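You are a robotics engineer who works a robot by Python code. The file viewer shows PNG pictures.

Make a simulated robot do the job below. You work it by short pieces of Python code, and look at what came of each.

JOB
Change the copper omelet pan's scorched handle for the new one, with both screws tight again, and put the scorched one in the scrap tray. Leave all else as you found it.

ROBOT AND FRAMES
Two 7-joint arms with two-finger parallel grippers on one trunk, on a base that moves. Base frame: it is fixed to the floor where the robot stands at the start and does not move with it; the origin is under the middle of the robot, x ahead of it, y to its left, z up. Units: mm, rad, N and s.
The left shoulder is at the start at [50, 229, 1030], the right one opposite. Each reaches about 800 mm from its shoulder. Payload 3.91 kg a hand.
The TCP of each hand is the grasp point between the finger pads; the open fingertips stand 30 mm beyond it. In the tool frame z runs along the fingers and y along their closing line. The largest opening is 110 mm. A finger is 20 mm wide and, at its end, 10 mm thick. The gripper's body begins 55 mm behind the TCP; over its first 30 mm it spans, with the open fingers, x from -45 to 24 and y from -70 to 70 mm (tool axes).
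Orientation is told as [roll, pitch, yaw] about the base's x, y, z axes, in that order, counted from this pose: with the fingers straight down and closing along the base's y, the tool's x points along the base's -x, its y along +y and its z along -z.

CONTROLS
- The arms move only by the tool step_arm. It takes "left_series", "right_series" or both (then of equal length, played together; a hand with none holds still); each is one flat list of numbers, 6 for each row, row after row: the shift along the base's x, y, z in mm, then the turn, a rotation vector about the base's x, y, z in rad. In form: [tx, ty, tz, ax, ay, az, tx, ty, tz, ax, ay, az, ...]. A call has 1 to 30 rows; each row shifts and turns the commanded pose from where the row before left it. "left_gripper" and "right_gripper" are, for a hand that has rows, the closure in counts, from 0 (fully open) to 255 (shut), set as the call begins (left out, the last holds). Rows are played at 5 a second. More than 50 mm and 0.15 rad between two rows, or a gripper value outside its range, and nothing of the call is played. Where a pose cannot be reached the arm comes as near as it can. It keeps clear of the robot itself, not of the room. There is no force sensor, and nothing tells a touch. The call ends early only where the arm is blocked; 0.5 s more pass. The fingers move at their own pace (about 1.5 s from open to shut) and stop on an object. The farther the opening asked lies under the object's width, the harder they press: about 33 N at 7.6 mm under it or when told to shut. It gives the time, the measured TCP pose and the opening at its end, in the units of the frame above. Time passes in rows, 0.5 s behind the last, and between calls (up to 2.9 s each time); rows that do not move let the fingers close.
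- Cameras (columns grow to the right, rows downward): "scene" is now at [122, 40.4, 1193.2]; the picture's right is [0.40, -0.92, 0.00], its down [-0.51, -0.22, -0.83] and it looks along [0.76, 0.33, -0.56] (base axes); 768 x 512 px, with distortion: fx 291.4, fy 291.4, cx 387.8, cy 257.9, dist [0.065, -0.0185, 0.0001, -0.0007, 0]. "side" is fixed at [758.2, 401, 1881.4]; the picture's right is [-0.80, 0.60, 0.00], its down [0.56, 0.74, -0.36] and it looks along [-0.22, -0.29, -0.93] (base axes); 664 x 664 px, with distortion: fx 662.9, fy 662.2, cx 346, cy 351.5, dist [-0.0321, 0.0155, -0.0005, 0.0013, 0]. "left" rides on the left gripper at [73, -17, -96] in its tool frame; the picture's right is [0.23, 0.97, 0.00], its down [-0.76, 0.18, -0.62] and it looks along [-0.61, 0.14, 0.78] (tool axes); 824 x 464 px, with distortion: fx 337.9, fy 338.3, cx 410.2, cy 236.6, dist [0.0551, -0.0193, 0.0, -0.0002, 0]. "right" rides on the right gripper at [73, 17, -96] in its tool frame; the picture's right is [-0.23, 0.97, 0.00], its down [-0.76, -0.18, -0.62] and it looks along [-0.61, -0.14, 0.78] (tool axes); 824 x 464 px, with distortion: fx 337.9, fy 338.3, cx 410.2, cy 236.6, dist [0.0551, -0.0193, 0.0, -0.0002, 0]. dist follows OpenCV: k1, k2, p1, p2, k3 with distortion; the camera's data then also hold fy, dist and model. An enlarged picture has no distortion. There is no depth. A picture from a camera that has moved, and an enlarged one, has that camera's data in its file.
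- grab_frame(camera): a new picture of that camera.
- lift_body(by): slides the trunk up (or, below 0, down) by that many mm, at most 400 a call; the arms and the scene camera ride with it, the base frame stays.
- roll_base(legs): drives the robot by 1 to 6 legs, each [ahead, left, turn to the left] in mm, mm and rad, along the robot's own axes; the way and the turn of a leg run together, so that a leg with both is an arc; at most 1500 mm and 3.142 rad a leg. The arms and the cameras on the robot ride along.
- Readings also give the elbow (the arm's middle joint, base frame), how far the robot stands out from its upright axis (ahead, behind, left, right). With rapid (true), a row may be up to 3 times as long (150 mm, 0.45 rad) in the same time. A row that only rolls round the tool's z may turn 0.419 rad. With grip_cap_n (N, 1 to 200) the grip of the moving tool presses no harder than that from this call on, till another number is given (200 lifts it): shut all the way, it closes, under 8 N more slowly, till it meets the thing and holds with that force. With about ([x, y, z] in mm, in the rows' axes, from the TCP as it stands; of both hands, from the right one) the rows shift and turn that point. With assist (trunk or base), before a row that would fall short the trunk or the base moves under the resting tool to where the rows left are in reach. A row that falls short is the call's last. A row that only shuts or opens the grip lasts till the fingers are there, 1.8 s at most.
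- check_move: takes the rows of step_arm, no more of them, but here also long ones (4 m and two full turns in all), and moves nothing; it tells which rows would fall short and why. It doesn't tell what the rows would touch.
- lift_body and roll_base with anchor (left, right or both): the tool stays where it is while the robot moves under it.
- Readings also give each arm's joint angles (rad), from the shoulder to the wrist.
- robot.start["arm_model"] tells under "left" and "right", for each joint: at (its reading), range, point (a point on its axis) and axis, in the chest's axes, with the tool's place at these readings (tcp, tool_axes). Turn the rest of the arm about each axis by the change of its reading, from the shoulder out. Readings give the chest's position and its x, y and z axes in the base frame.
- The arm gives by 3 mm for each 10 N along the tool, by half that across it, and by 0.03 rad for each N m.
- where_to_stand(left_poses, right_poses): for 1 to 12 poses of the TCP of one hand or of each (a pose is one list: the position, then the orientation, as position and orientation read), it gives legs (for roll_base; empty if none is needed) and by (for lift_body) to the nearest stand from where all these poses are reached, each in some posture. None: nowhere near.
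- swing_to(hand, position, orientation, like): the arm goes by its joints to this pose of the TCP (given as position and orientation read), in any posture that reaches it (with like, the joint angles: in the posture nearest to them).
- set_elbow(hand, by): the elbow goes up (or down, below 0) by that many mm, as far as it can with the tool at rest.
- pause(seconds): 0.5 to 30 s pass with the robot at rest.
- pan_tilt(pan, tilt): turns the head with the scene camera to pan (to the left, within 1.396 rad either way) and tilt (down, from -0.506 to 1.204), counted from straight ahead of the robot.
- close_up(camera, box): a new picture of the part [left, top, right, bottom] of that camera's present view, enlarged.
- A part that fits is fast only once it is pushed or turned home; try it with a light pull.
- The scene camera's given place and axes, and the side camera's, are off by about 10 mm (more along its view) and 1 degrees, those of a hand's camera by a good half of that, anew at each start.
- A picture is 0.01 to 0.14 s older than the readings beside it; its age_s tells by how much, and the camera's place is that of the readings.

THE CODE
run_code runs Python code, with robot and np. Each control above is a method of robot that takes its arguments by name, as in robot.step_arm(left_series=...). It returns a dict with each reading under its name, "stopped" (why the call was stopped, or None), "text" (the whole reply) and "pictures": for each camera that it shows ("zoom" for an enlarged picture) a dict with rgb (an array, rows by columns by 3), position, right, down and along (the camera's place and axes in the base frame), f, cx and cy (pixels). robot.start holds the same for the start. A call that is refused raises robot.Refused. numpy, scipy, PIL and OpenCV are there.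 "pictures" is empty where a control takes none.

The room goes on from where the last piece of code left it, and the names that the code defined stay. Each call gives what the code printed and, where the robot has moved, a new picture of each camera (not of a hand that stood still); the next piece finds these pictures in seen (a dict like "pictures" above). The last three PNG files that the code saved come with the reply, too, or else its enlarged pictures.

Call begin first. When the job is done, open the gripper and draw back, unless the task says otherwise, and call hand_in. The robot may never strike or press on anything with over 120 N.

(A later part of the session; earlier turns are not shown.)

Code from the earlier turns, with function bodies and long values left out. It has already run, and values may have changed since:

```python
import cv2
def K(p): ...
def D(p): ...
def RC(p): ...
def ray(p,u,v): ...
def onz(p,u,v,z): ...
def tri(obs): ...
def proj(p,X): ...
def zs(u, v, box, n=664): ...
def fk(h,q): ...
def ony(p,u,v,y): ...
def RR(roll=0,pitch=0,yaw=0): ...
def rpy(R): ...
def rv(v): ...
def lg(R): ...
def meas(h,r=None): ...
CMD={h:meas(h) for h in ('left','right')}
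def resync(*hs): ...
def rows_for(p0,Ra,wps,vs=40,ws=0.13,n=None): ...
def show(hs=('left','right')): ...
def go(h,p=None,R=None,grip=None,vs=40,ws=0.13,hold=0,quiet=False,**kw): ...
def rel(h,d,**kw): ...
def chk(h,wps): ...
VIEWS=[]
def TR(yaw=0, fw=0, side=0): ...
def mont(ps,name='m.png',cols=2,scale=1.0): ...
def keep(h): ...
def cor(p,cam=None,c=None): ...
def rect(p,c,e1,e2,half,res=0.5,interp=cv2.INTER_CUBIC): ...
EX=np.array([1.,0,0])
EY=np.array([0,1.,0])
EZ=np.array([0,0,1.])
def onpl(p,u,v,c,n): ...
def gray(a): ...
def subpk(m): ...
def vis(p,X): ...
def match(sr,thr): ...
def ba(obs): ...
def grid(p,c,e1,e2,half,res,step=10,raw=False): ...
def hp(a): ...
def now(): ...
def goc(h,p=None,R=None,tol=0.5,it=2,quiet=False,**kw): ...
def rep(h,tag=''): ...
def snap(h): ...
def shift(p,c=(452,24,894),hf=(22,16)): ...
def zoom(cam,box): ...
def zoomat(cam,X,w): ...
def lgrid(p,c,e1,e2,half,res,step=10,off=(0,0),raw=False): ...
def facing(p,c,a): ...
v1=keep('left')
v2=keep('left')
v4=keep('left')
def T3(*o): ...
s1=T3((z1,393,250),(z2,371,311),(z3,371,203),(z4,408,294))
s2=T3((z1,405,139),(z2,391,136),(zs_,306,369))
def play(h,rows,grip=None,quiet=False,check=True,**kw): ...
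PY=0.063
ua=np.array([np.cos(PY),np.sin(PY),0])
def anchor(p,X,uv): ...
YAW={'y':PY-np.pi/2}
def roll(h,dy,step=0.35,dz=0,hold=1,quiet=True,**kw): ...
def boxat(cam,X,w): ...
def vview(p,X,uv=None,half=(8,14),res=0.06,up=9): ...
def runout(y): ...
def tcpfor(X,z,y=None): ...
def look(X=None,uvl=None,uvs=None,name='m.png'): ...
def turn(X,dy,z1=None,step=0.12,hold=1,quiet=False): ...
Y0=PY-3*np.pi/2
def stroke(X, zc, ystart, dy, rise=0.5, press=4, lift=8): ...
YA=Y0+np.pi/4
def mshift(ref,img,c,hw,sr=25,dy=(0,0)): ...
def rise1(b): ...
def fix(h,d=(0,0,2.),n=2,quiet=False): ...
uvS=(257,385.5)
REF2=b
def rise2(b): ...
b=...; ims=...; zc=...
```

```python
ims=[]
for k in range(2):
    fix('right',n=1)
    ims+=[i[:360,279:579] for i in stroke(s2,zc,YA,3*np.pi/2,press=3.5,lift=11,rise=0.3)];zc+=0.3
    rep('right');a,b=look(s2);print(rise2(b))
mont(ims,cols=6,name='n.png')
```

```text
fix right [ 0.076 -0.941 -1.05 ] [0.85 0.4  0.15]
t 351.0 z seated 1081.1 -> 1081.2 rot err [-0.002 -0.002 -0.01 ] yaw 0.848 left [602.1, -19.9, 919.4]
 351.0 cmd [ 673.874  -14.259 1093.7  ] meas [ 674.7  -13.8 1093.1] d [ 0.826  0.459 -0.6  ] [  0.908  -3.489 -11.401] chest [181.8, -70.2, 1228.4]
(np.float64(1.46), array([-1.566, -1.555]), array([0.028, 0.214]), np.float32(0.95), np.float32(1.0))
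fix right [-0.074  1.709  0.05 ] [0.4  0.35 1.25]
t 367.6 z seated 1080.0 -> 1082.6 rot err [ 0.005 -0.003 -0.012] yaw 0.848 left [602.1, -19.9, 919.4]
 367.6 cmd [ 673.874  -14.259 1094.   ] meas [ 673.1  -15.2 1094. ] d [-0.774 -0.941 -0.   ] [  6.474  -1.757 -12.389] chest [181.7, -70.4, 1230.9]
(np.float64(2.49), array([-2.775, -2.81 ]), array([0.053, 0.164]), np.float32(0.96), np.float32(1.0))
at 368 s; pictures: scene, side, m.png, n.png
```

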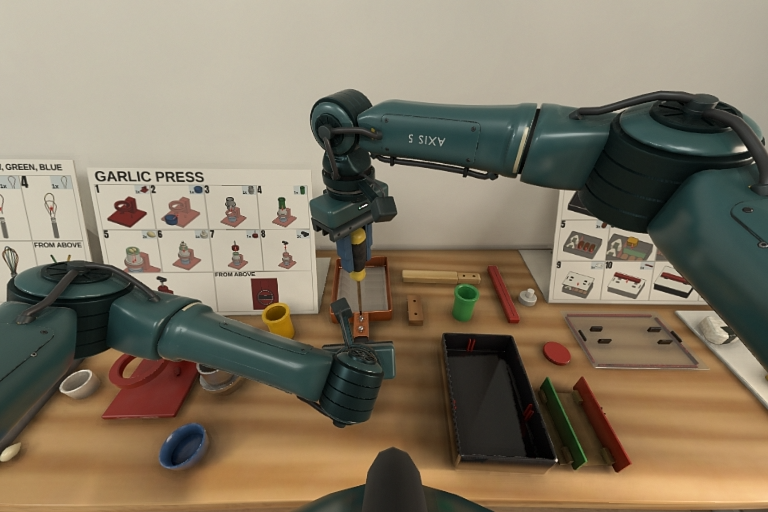

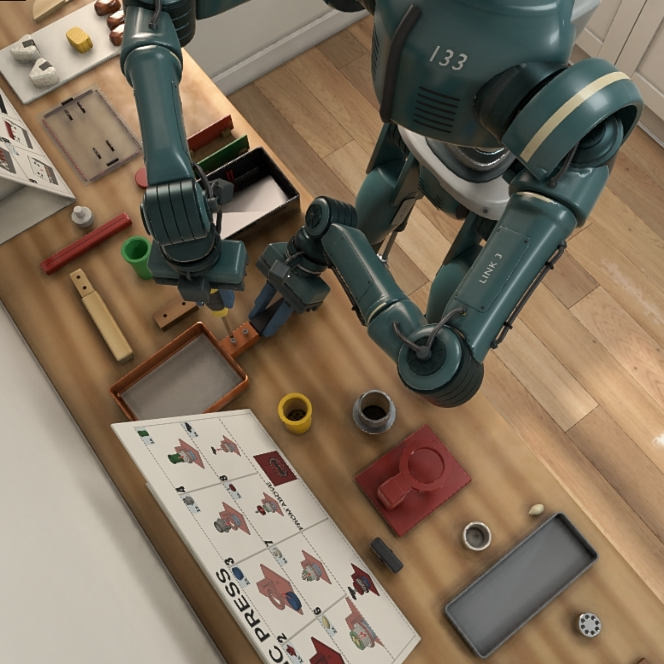

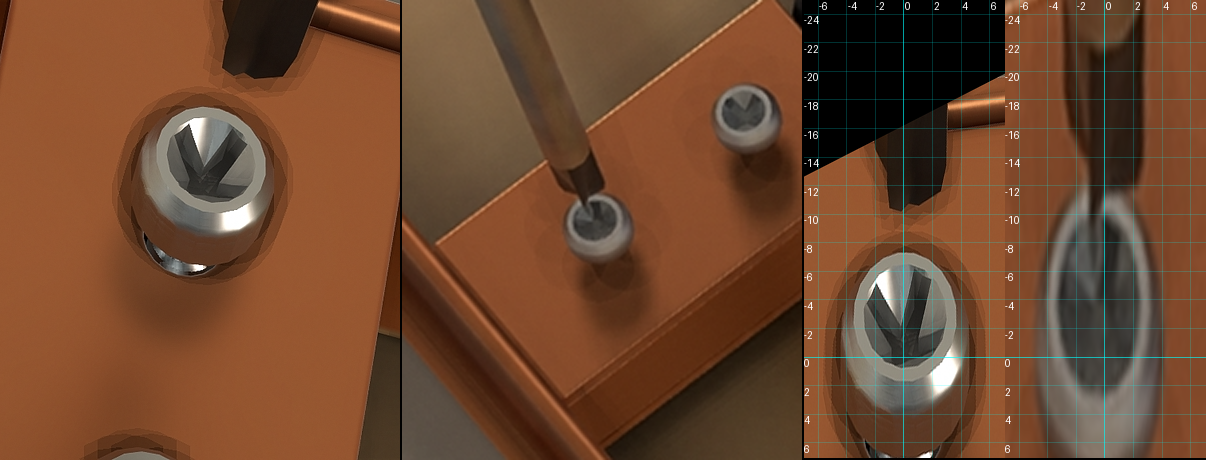

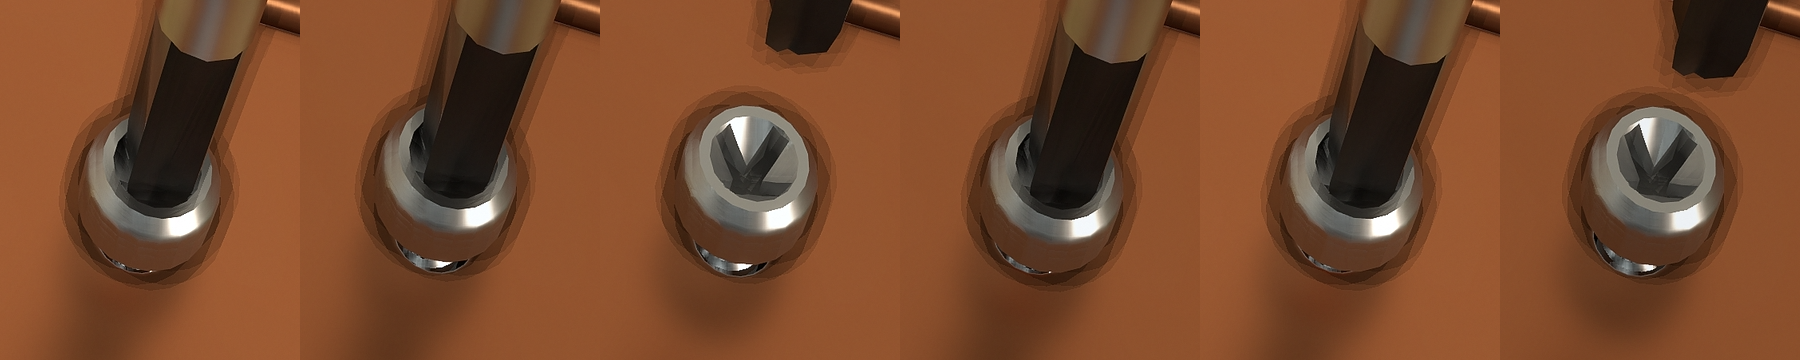

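```python
go('right',tcpfor(s2,1150),vs=10,quiet=True)
roll('right',-np.pi/2-YAW['y'],hold=0)
go('right',[620,-340,1180],hold=1)
fix('left',n=0) if False else None
go('left',grip=150,hold=5)
rel('left',[0,0,50],vs=8,quiet=True)
RLv=rv([0,0,PY])@TR(np.pi)
go('left',[s1[0],s1[1],990],RLv,grip=200,hold=3)
chk('left',[([s1[0],s1[1],945],RLv),([s1[0],s1[1],990],RLv),([738,-124,990],RLv),([738,-124,935],RLv)])
a=snap('left');z1=zoomat('left',s1+ua*10,200);z3=zoomat('scene',s1+EZ*20,128)
```

```text
right t 373.5 pos [ 618.6 -342.  1178.2] rpy [ 0.    -0.002 -1.58 ] open 29.1 err [-1.4 -2.  -1.8] [-0.002  0.    -0.009] q [ 2.135  0.956 -1.862  1.789 -1.223  1.676 -0.761] elb [394.7, -540.8, 1329.7]
left t 375.0 pos [602.1 -20.  919.4] rpy [-0.002  0.782 -3.077] open 45.4 err [-1.534 -2.272 -1.1  ] [ 0.002 -0.002  0.003] q [ 1.279  0.387 -1.922  2.058 -2.782  1.576  1.948] elb [513.8, 256.8, 1138.7]
left t 378.9 pos [648.3 -15.  991.2] rpy [ 0.001 -0.005 -3.078] open 24.1 err [-1.212 -0.667  1.2  ] [-0.001  0.005  0.001] q [ 1.41   0.396 -1.522  1.6   -1.716  1.56   1.267] elb [522.2, 257.2, 1183.9]
every row is in reach
at 379 s; pictures: scene, right, left, side, 503_zoom.png, 505_zoom.png
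```

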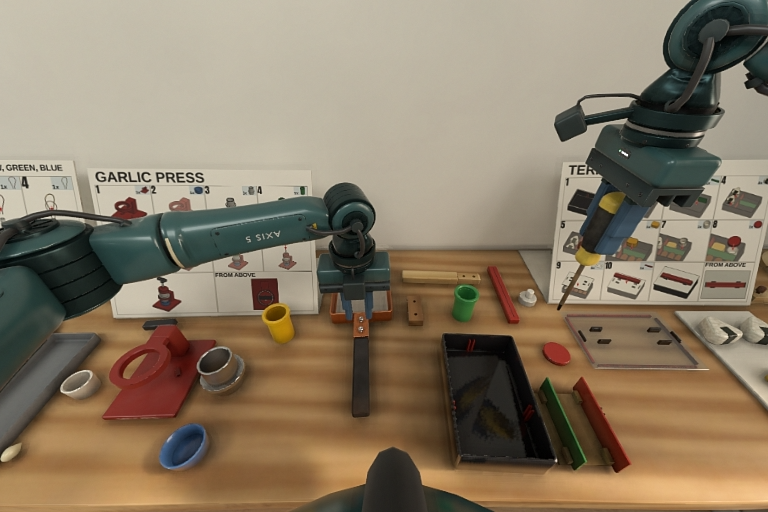

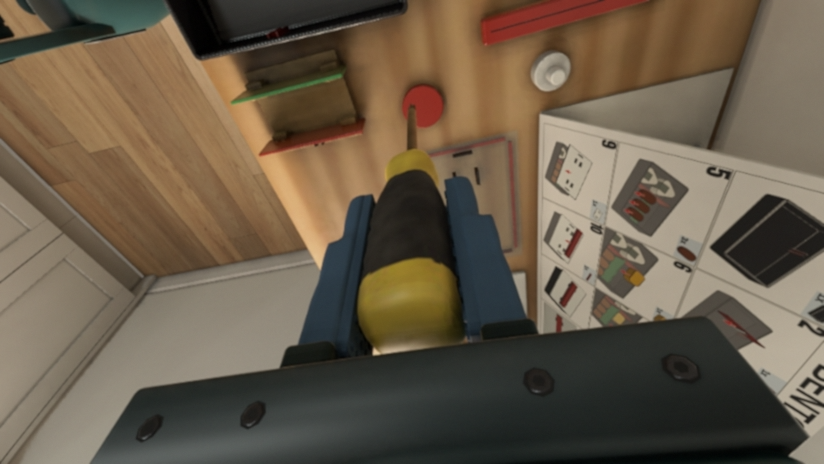

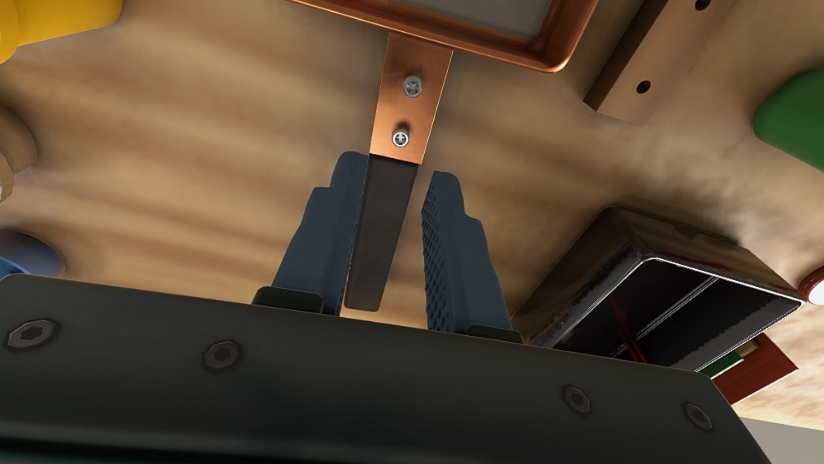

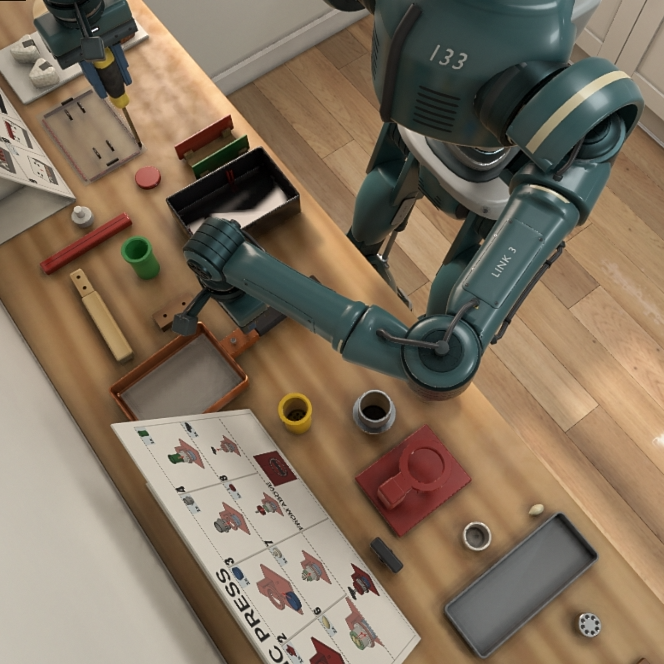

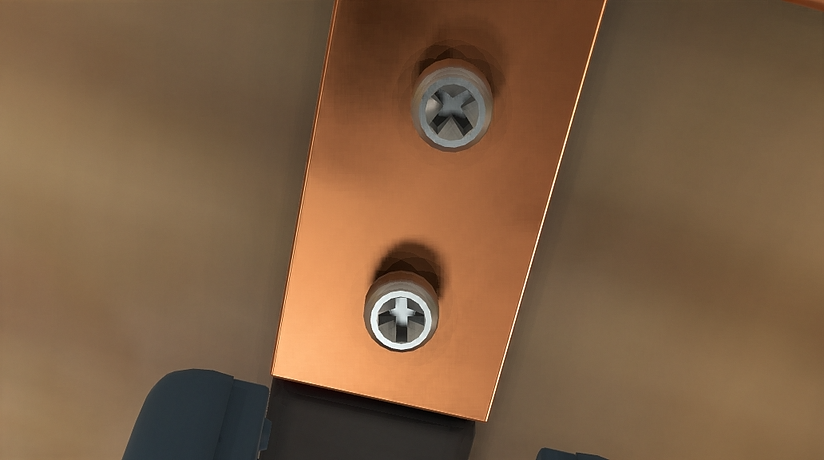

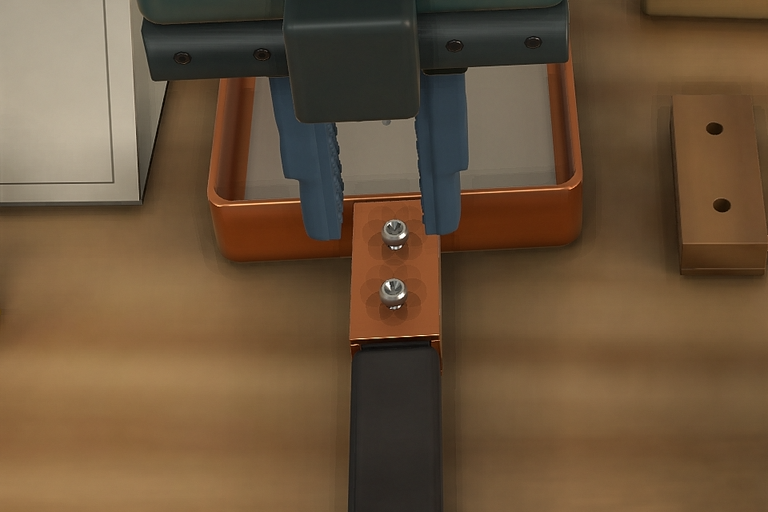

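```python
def toolcam(p):
    h=p['hand'];sg=1 if h=='left' else -1
    q=dict(p);q['position']=np.array([73,-17*sg,-96.]);q['right']=np.array([0.2268*sg,0.9739,0]);al=np.array([-0.6082,0.1416*sg,0.7811]);al/=np.linalg.norm(al)
    q['along']=al;q['down']=np.cross(al,q['right']);return cor(q)
go('left',[s1[0],s1[1],957],vs=8,hold=3,grip=205)
def lz(X,w):
    p=toolcam(snap('left'));u,v=proj(p,X)[0];h=w*464/824
    u=np.clip(u,w/2,824-w/2);v=np.clip(v,h/2,464-h/2);return zoom('left',[u-w/2,v-h/2,u+w/2,v+h/2])
z1=lz([5,0,30],240);z3=zoomat('scene',s1+EZ*10,128)
mont([lgrid(toolcam(z1),[0,0,30],EY,-EX,(25,20),0.08,step=5,raw=True),lgrid(toolcam(z1),[0,0,957-920.3],EY,-EX,(25,20),0.08,step=5,raw=True,off=(0,-8))])
```

```text
left t 380.6 pos [649.1 -14.3 955.3] rpy [-0.008 -0.001 -3.078] open 21.4 err [-0.412  0.033 -1.7  ] [0.008 0.002 0.001] q [ 1.358  0.384 -1.559  1.569 -1.768  1.51   1.257] elb [520.5, 256.4, 1167.9]
at 381 s; pictures: scene, left, side, m.png
```

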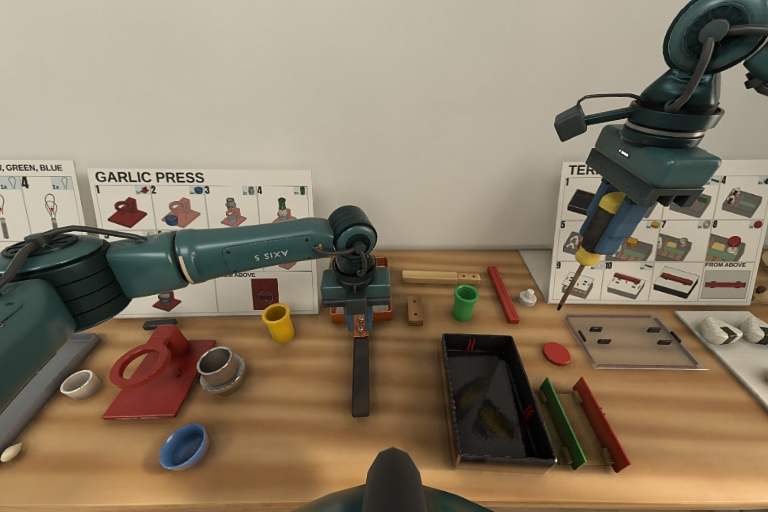

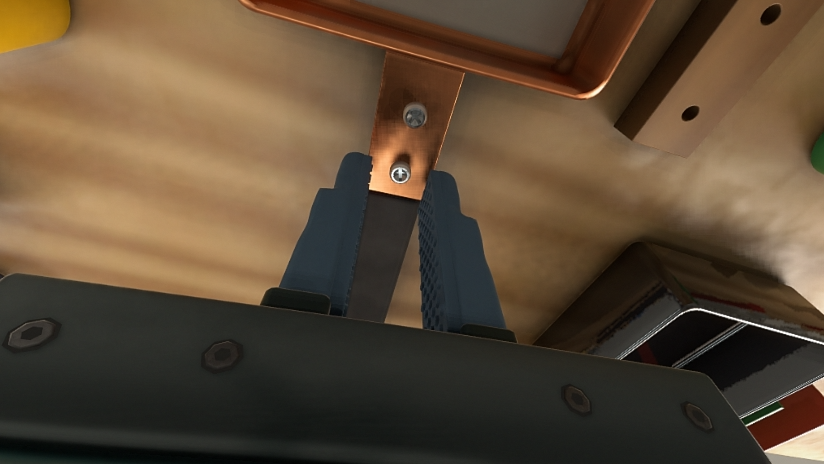

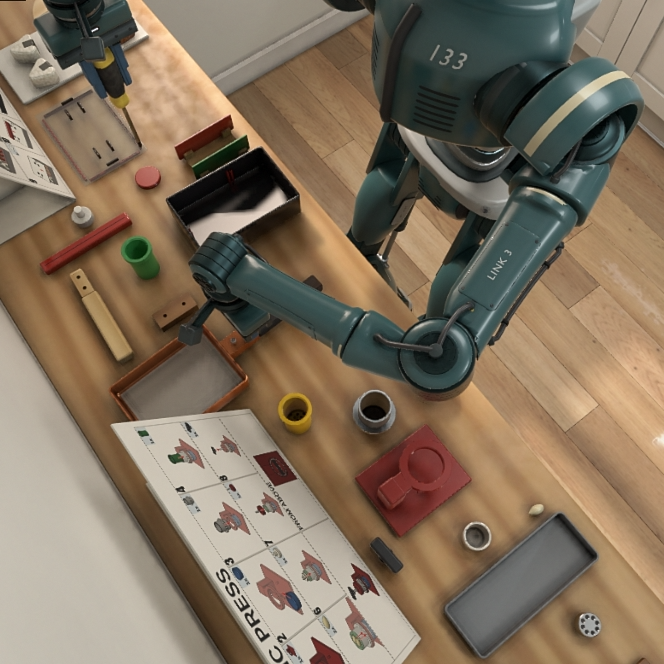

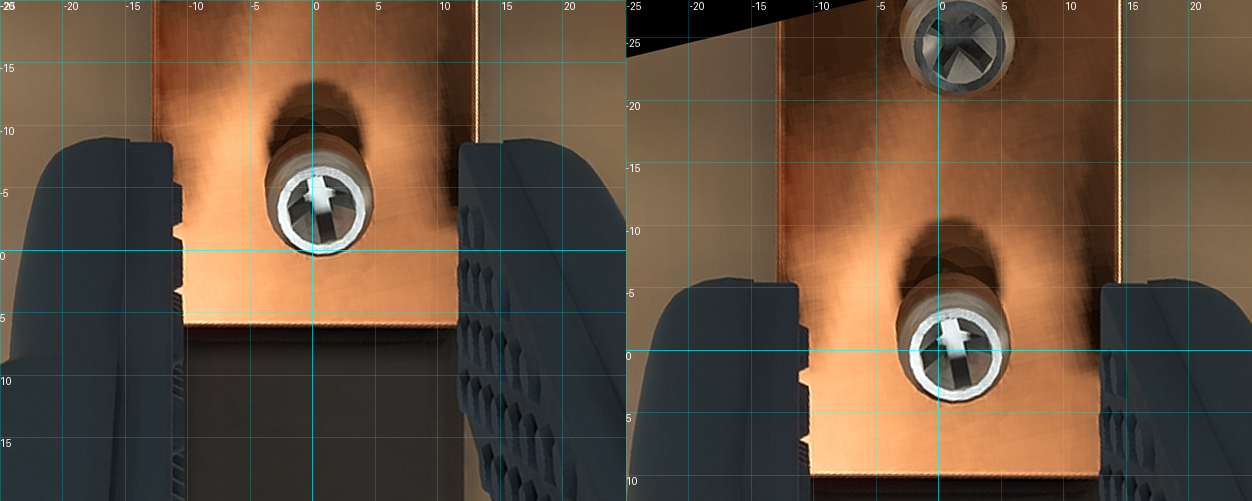

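```python
rel('left',[0,-0.9,-10.3],vs=3,hold=3)
def lview(zs=(30,24.5),w=240,half=(22,18)):
    z1=lz([5,0,30],w);z3=zoomat('scene',meas('left')[0]-EZ*30,128)
    mont([lgrid(toolcam(z1),[0,0,z],EY,-EX,half,0.08,step=5,raw=True,off=(0,-3)) for z in zs]+[z3['rgb'][30:480,159:609]],cols=len(zs)+1);return z1,z3
z1,z3=lview((31.8,24.7))
```

```text
left t 382.1 pos [649.2 -15.2 946.2] rpy [-0.008 -0.001 -3.078] open 21.4 err [-0.312  0.033 -0.5  ] [0.008 0.002 0.001] q [ 1.342  0.379 -1.569  1.559 -1.784  1.492  1.255] elb [521.5, 253.0, 1166.8]
at 382 s; pictures: scene, left, side, m.png
```

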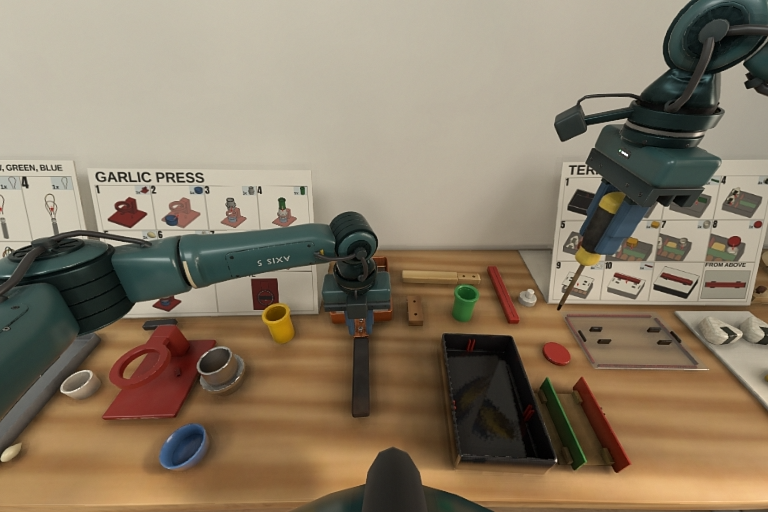

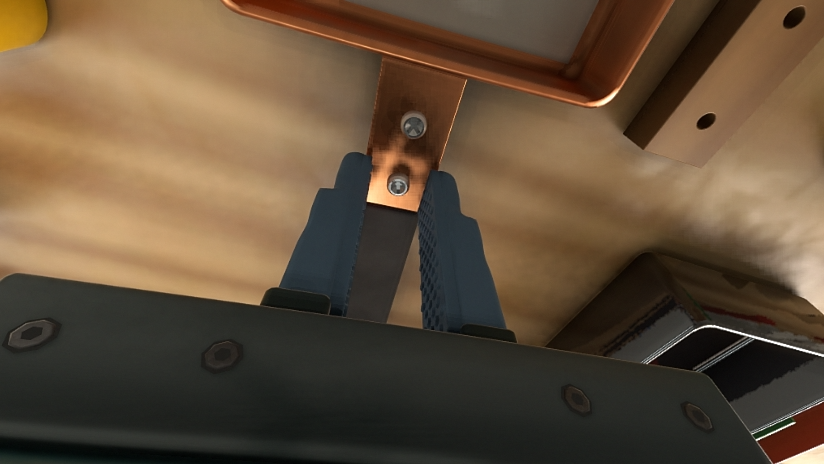

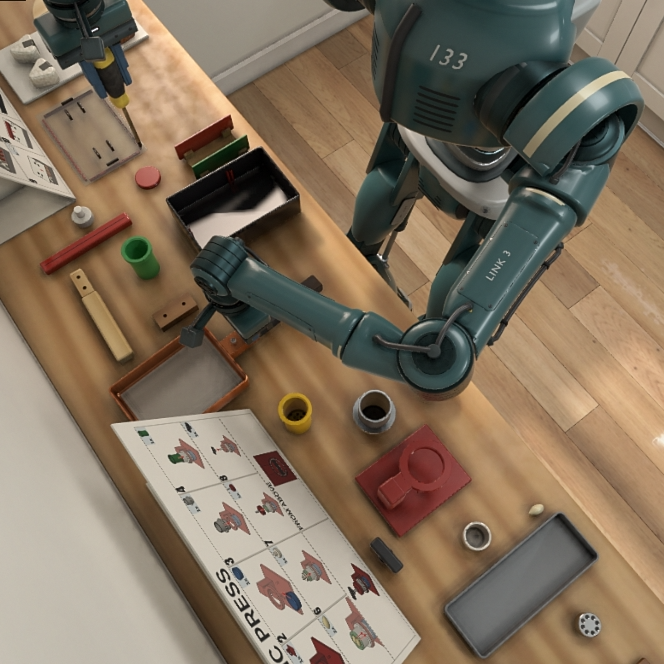

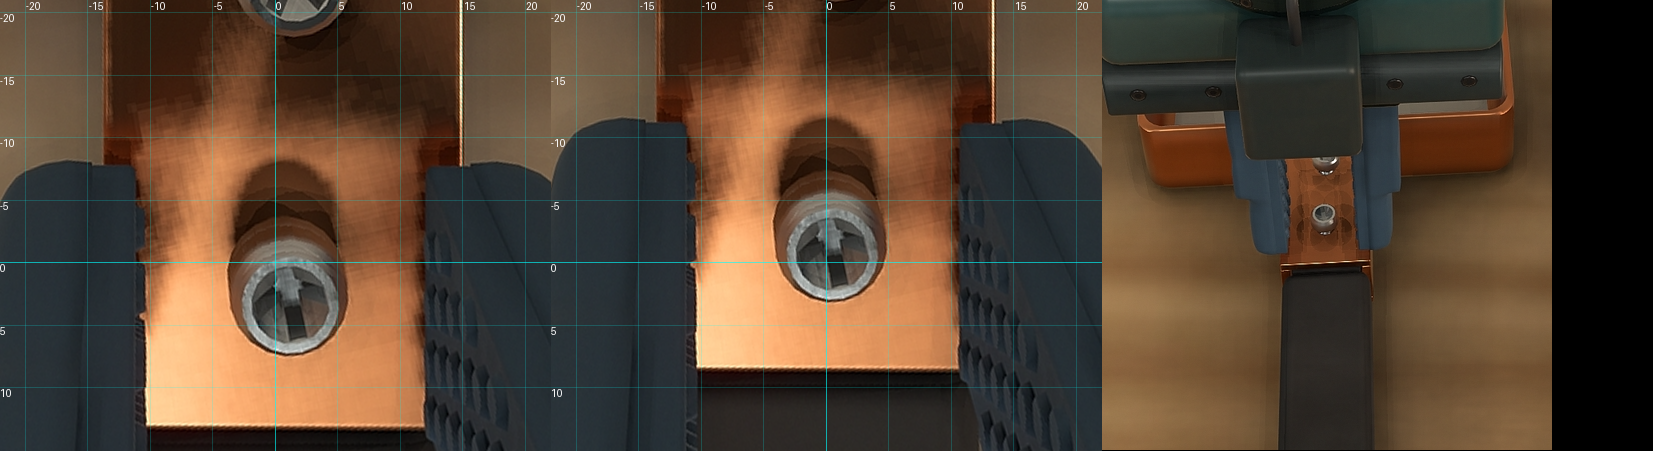

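```python
rel('left',[0,-0.2,-1.0],hold=2)
go('left',grip=255,hold=8,grip_cap_n=15)
za=lz([5,0,30],240)
rel('left',[0,0,6],vs=2,hold=2)
zb=lz([5,0,30],240);z3=zoomat('scene',meas('left')[0]-EZ*30,128)
```

```text
left t 382.9 pos [647.4 -16.3 943.7] rpy [-0.008 -0.001 -3.078] open 21.4 err [-2.112 -0.867 -2.   ] [0.008 0.002 0.001] q [ 1.34   0.377 -1.571  1.559 -1.785  1.492  1.258] elb [522.2, 253.3, 1164.5]
left t 385.7 pos [647.5 -16.1 943.5] rpy [-0.008 -0.001 -3.078] open 7.9 err [-2.012 -0.667 -2.2  ] [0.008 0.002 0.001] q [ 1.34   0.377 -1.571  1.559 -1.785  1.492  1.258] elb [522.2, 253.3, 1164.5]
left t 386.8 pos [648.7 -17.7 949.3] rpy [-0.008 -0.001 -3.078] open 7.9 err [-0.812 -2.267 -2.4  ] [0.008 0.002 0.001] q [ 1.349  0.379 -1.564  1.562 -1.777  1.503  1.258] elb [522.4, 255.2, 1165.3]
at 387 s; pictures: scene, left, side, 524_zoom.png, 527_zoom.png, 529_zoom.png
```

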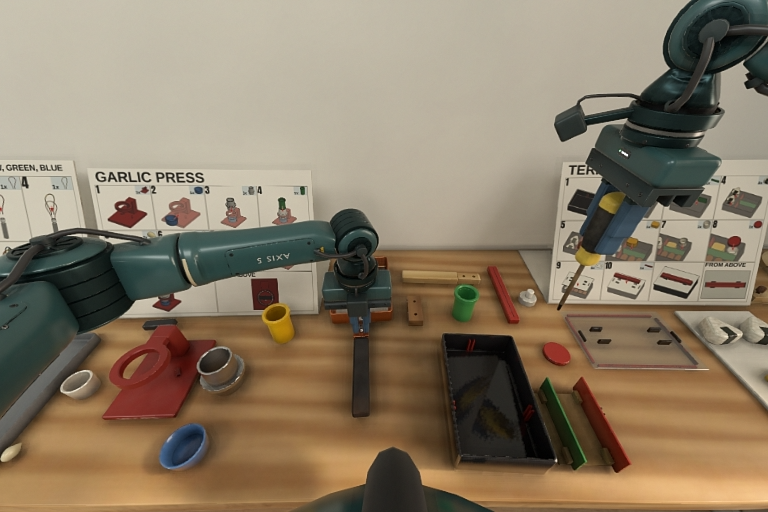

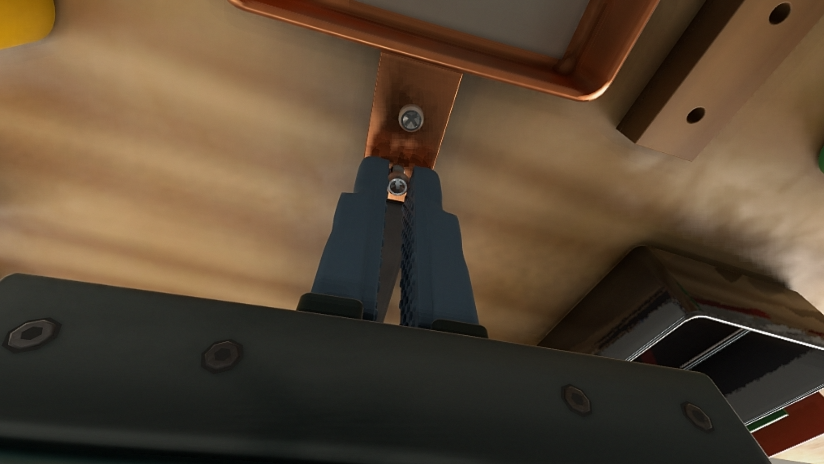

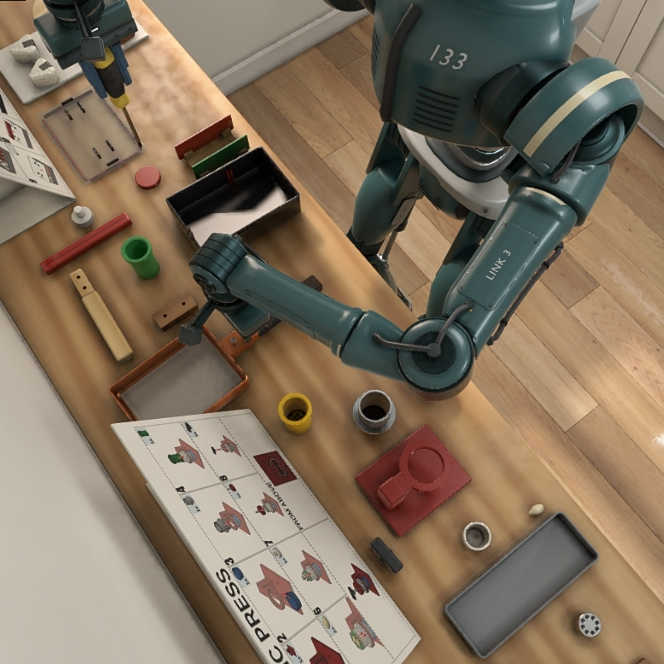

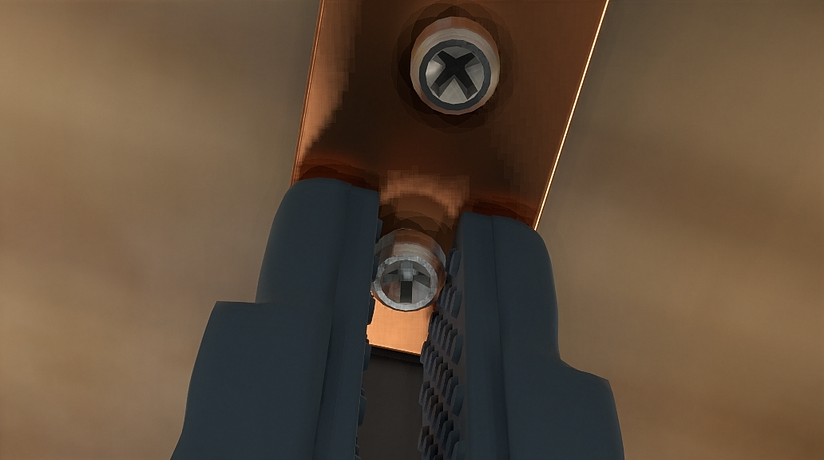

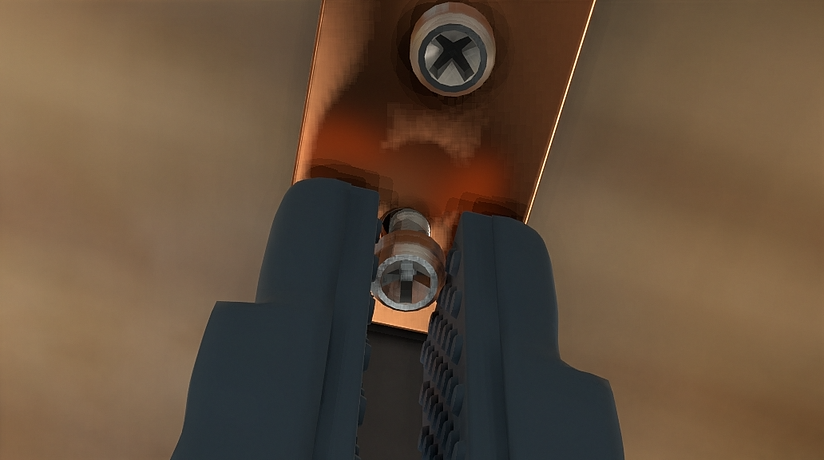

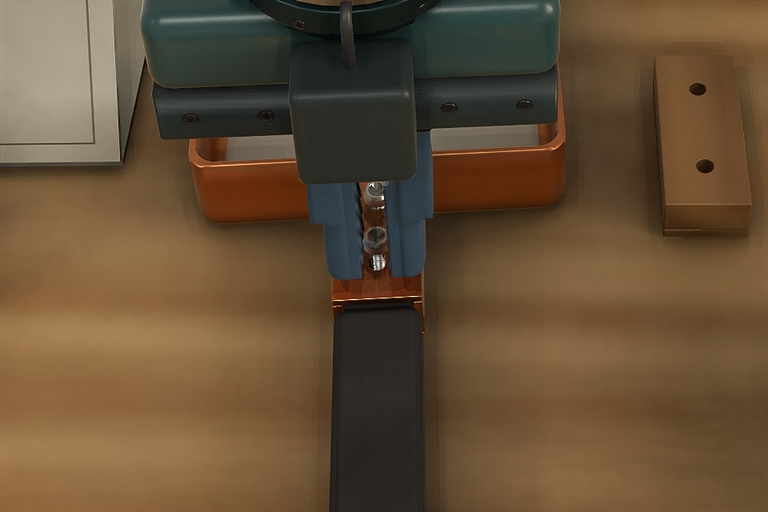

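```python
rel('left',[0,0.3,22],vs=3,hold=1)
za=lz([5,0,35],200)
rel('left',[0,0,15],vs=5,hold=2)
zb=lz([5,0,35],160);z3=zoomat('scene',meas('left')[0]-EZ*45,128)
```

```text
left t 388.8 pos [649.  -15.7 971.9] rpy [-0.008 -0.001 -3.078] open 7.9 err [-0.512 -0.567 -1.8  ] [0.008 0.002 0.001] q [ 1.384  0.384 -1.539  1.58  -1.745  1.539  1.264] elb [521.7, 253.6, 1176.0]
left t 389.9 pos [650.6 -15.8 986. ] rpy [-0.008 -0.001 -3.078] open 7.9 err [ 1.088 -0.667 -2.7  ] [0.008 0.002 0.001] q [ 1.405  0.384 -1.524  1.588 -1.724  1.566  1.267] elb [522.9, 254.9, 1181.7]
at 390 s; pictures: scene, left, side, 534_zoom.png, 538_zoom.png, 540_zoom.png
```

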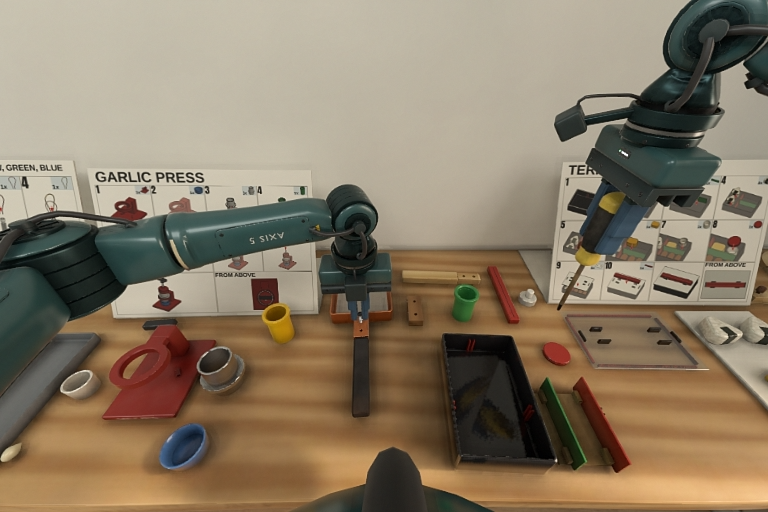

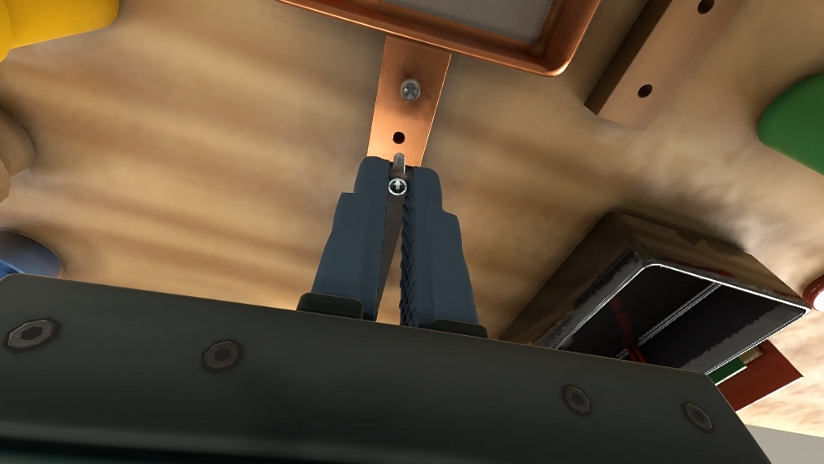

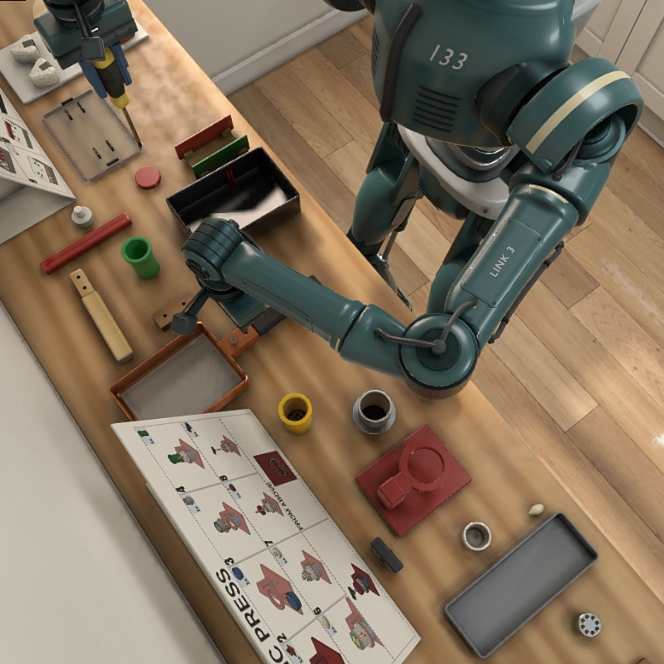

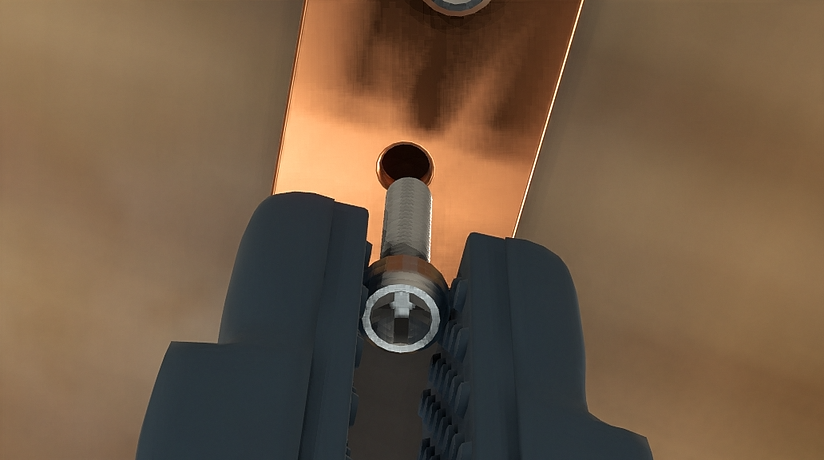

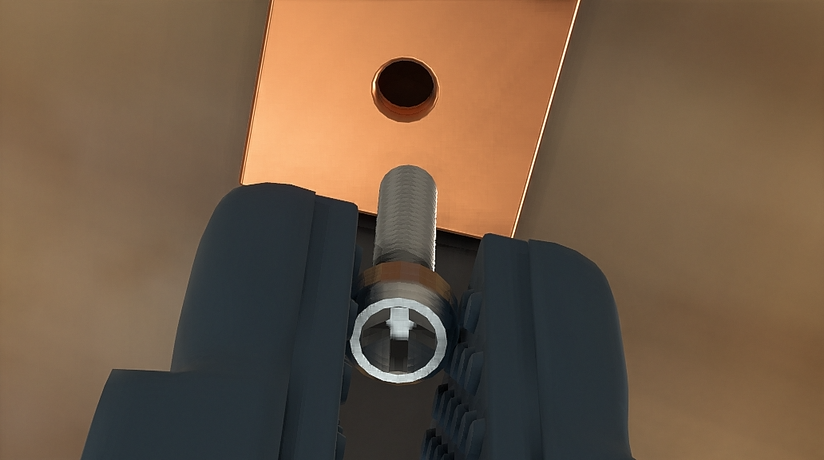

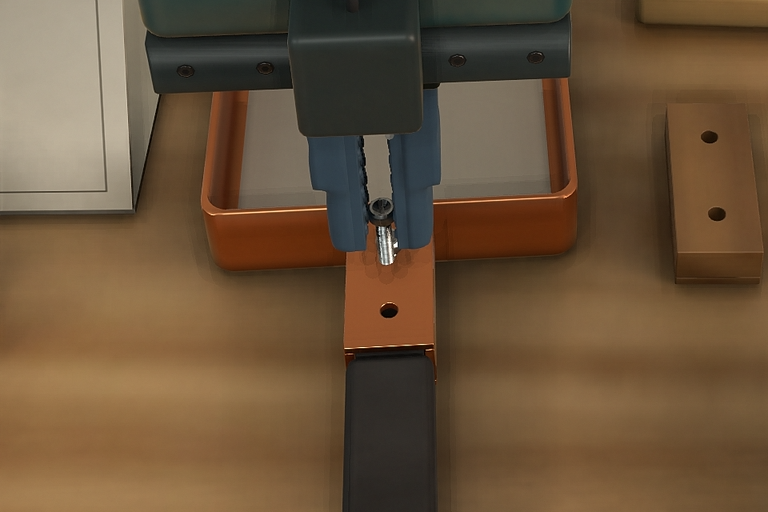

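```python
h1=s1*[1,1,0]+EZ*913.4
qa=anchor(zb,h1,(405,90));qb=anchor(z3,h1,(389,310))
tp,e=tri([(qa,409,193),(qb,388,259)]);hd,e2=tri([(qa,399,341),(qb,381,207)]);print(tp,e,hd,e2,tp-hd)
tc=toolcam(zb);Rt=RC(qa)@RC(tc).T;pt=qa['position']-Rt@tc['position'];print('tcp',pt,'tip in tool',Rt.T@(tp-pt),'head',Rt.T@(hd-pt))
TIP=Rt.T@(tp-pt)
# block holes
pv=v2;zb1=[]
for nm,g in (('b1',(702.5,-124.5,898.5)),('b2',(736.5,-124.7,898.5))):
    P=[]
    for p in (v1,v2,v4,VIEWS[8],VIEWS[15]):
        q=cor(p)
        if not vis(q,np.array(g)): continue
        I=cv2.cvtColor(rect(q,g,EX,EY,7,0.1),cv2.COLOR_RGB2GRAY).astype(float);m=I<(I.min()+np.median(I))/2
        yy,xx=np.nonzero(m);P.append([g[0]-7+xx.mean()*.1,g[1]-7+yy.mean()*.1,2*np.sqrt(m.sum()/np.pi)*.1])
    print(nm,np.array(P));zb1.append(np.r_[np.median(P,0)[:2],898.5])
b1,b2=zb1
go('left',[b1[0],b1[1],990],vs=20,quiet=True)
go('left',[b1[0],b1[1],898.5+TIP[2]+10],vs=8,hold=3)
zb=lz([5,0,40],160);z3=zoomat('scene',b1+EZ*10,128)
```

```text
[650.647 -15.273 938.039] [0.16 0.16] [650.621 -14.942 963.329] [0.104 0.104] [  0.026  -0.331 -25.29 ]
tcp [648.981 -15.144 986.666] tip in tool [ 1.656  0.627 48.623] head [ 1.65   0.092 23.337]
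b1 [[ 701.33  -125.462    5.734]
 [ 701.697 -125.171    5.905]
 [ 701.591 -125.491    5.841]
 [ 701.753 -125.718    5.371]
 [ 701.105 -126.443    5.081]]
b2 [[ 737.216 -125.446    5.735]
 [ 737.522 -125.072    5.794]
 [ 737.277 -125.45     5.704]
 [ 737.985 -125.804    5.463]
 [ 737.071 -126.218    5.027]]
left t 393.5 pos [ 701.7 -126.2  954.8] rpy [-0.008 -0.001 -3.078] open 7.9 err [ 0.109 -0.709 -2.323] [0.008 0.002 0.001] q [ 1.381 -0.051 -1.552  0.99  -1.747  1.499  1.112] elb [535.5, 122.4, 1173.7]
at 394 s; pictures: scene, left, side, 547_zoom.png, 549_zoom.png
```

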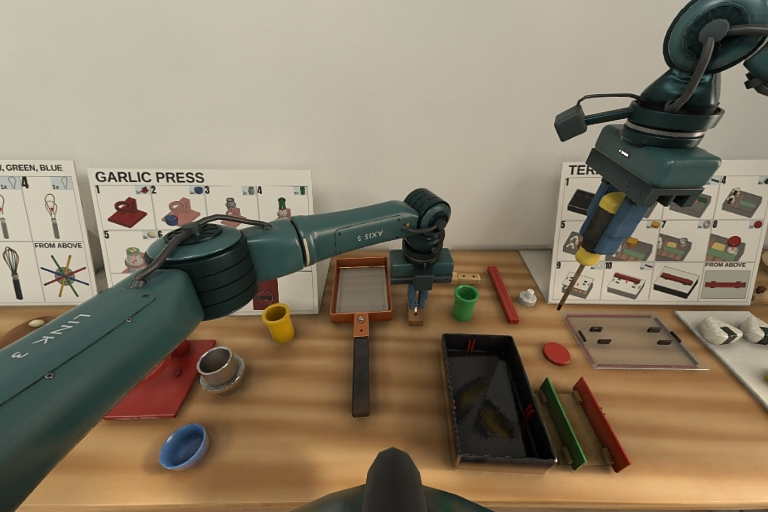

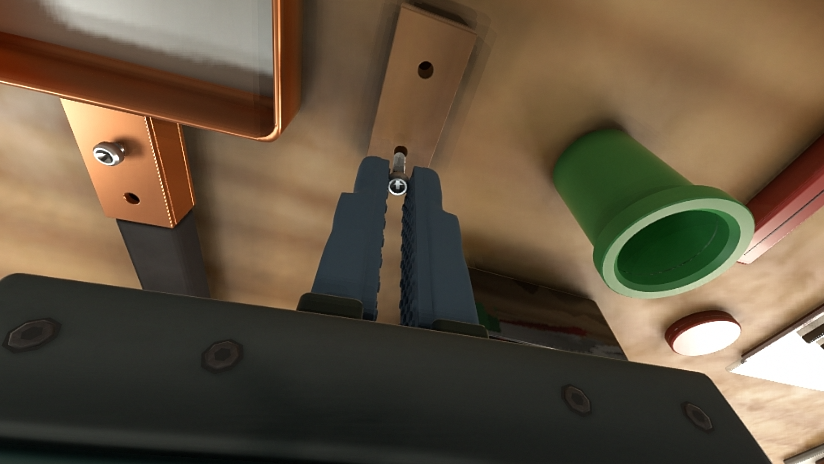

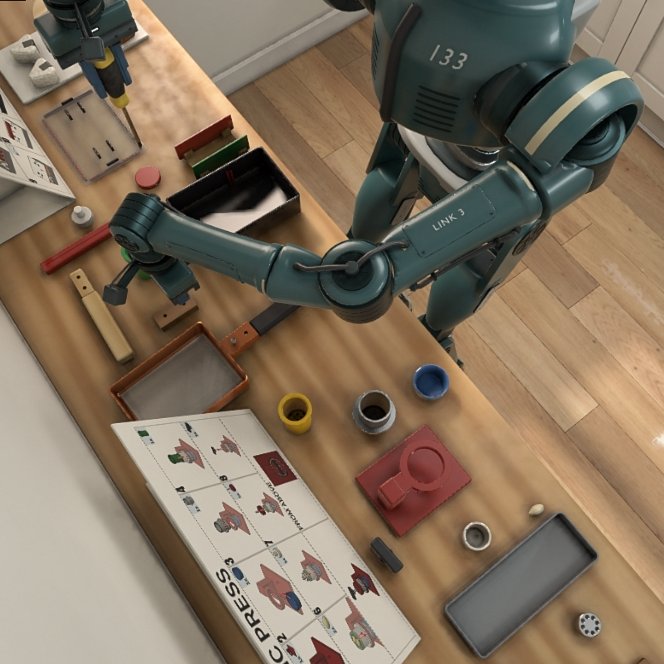

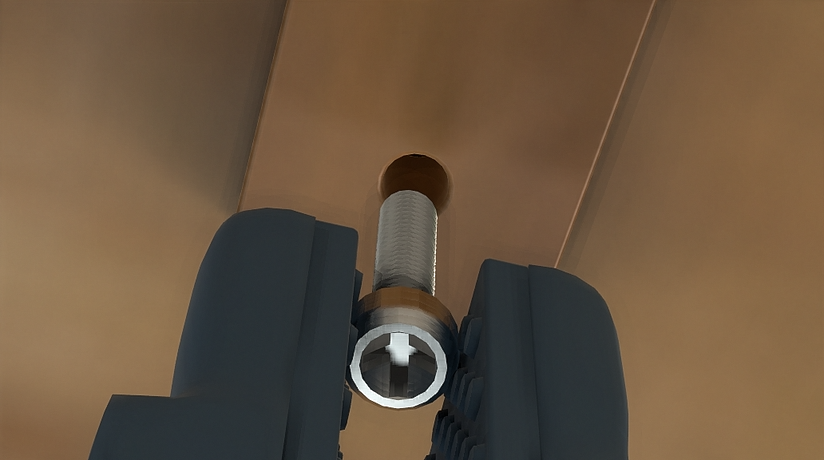

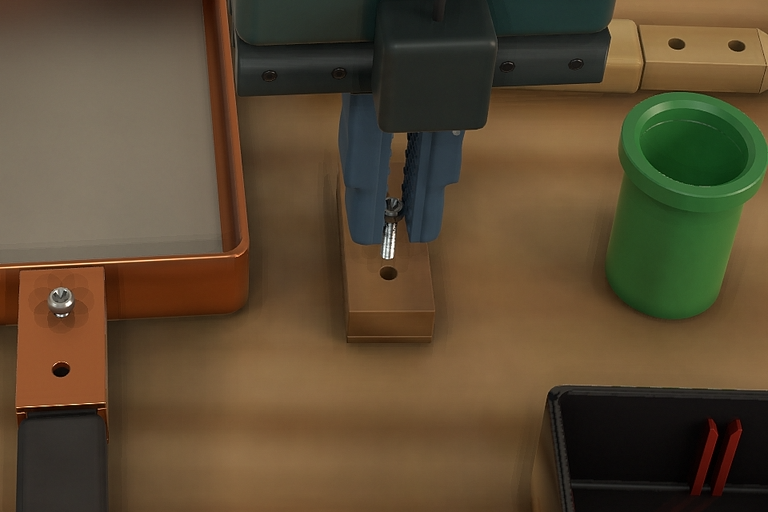

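```python
def relpos(pa,ha,ta,pb,hb,tb,H):
    qa=anchor(pa,H,ha);qb=anchor(pb,H,hb);x,e=tri([(qa,*ta),(qb,*tb)]);print('tip-hole',x-H,e);return x-H
def two(H,Xl=(5,0,42),w=140,sidecam=False):
    a=lz(Xl,w);b=zoomat('scene',H+EZ*5,128);u,v=np.round(proj(cor(b),H)[0]).astype(int)
    cr=cv2.resize(b['rgb'][v-75:v+40,u-50:u+50],None,fx=4,fy=4,interpolation=cv2.INTER_CUBIC)
    print('left crop x0=262; scene crop origin',u-50,v-75,'x4, at x=400')
    mont([np.pad(a['rgb'][:,262:562],((0,0),(0,100),(0,0))),cr],cols=2)
    return a,b,(lambda x,y:(x+262,y)),(lambda x,y:(u-50+(x-400+.5)/4-.5,v-75+(y+.5)/4-.5))
d=relpos(zb,(415,190),(409,218),z3,(388.7,273),(388,253.5),b1)
rel('left',-d+[0,0,2.5],vs=2,hold=3)
a,b,fa,fb=two(b1)
```

```text
tip-hole [1.338 0.684 8.886] [0.017 0.017]
left t 395.0 pos [ 700.6 -128.5  949.8] rpy [-0.008 -0.001 -3.078] open 7.9 err [ 0.347 -2.325 -0.937] [0.008 0.002 0.001] q [ 1.37  -0.059 -1.557  0.976 -1.752  1.487  1.108] elb [535.5, 119.9, 1170.3]
left crop x0=262; scene crop origin 336 192 x4, at x=400
at 395 s; pictures: scene, left, side, m.png
```

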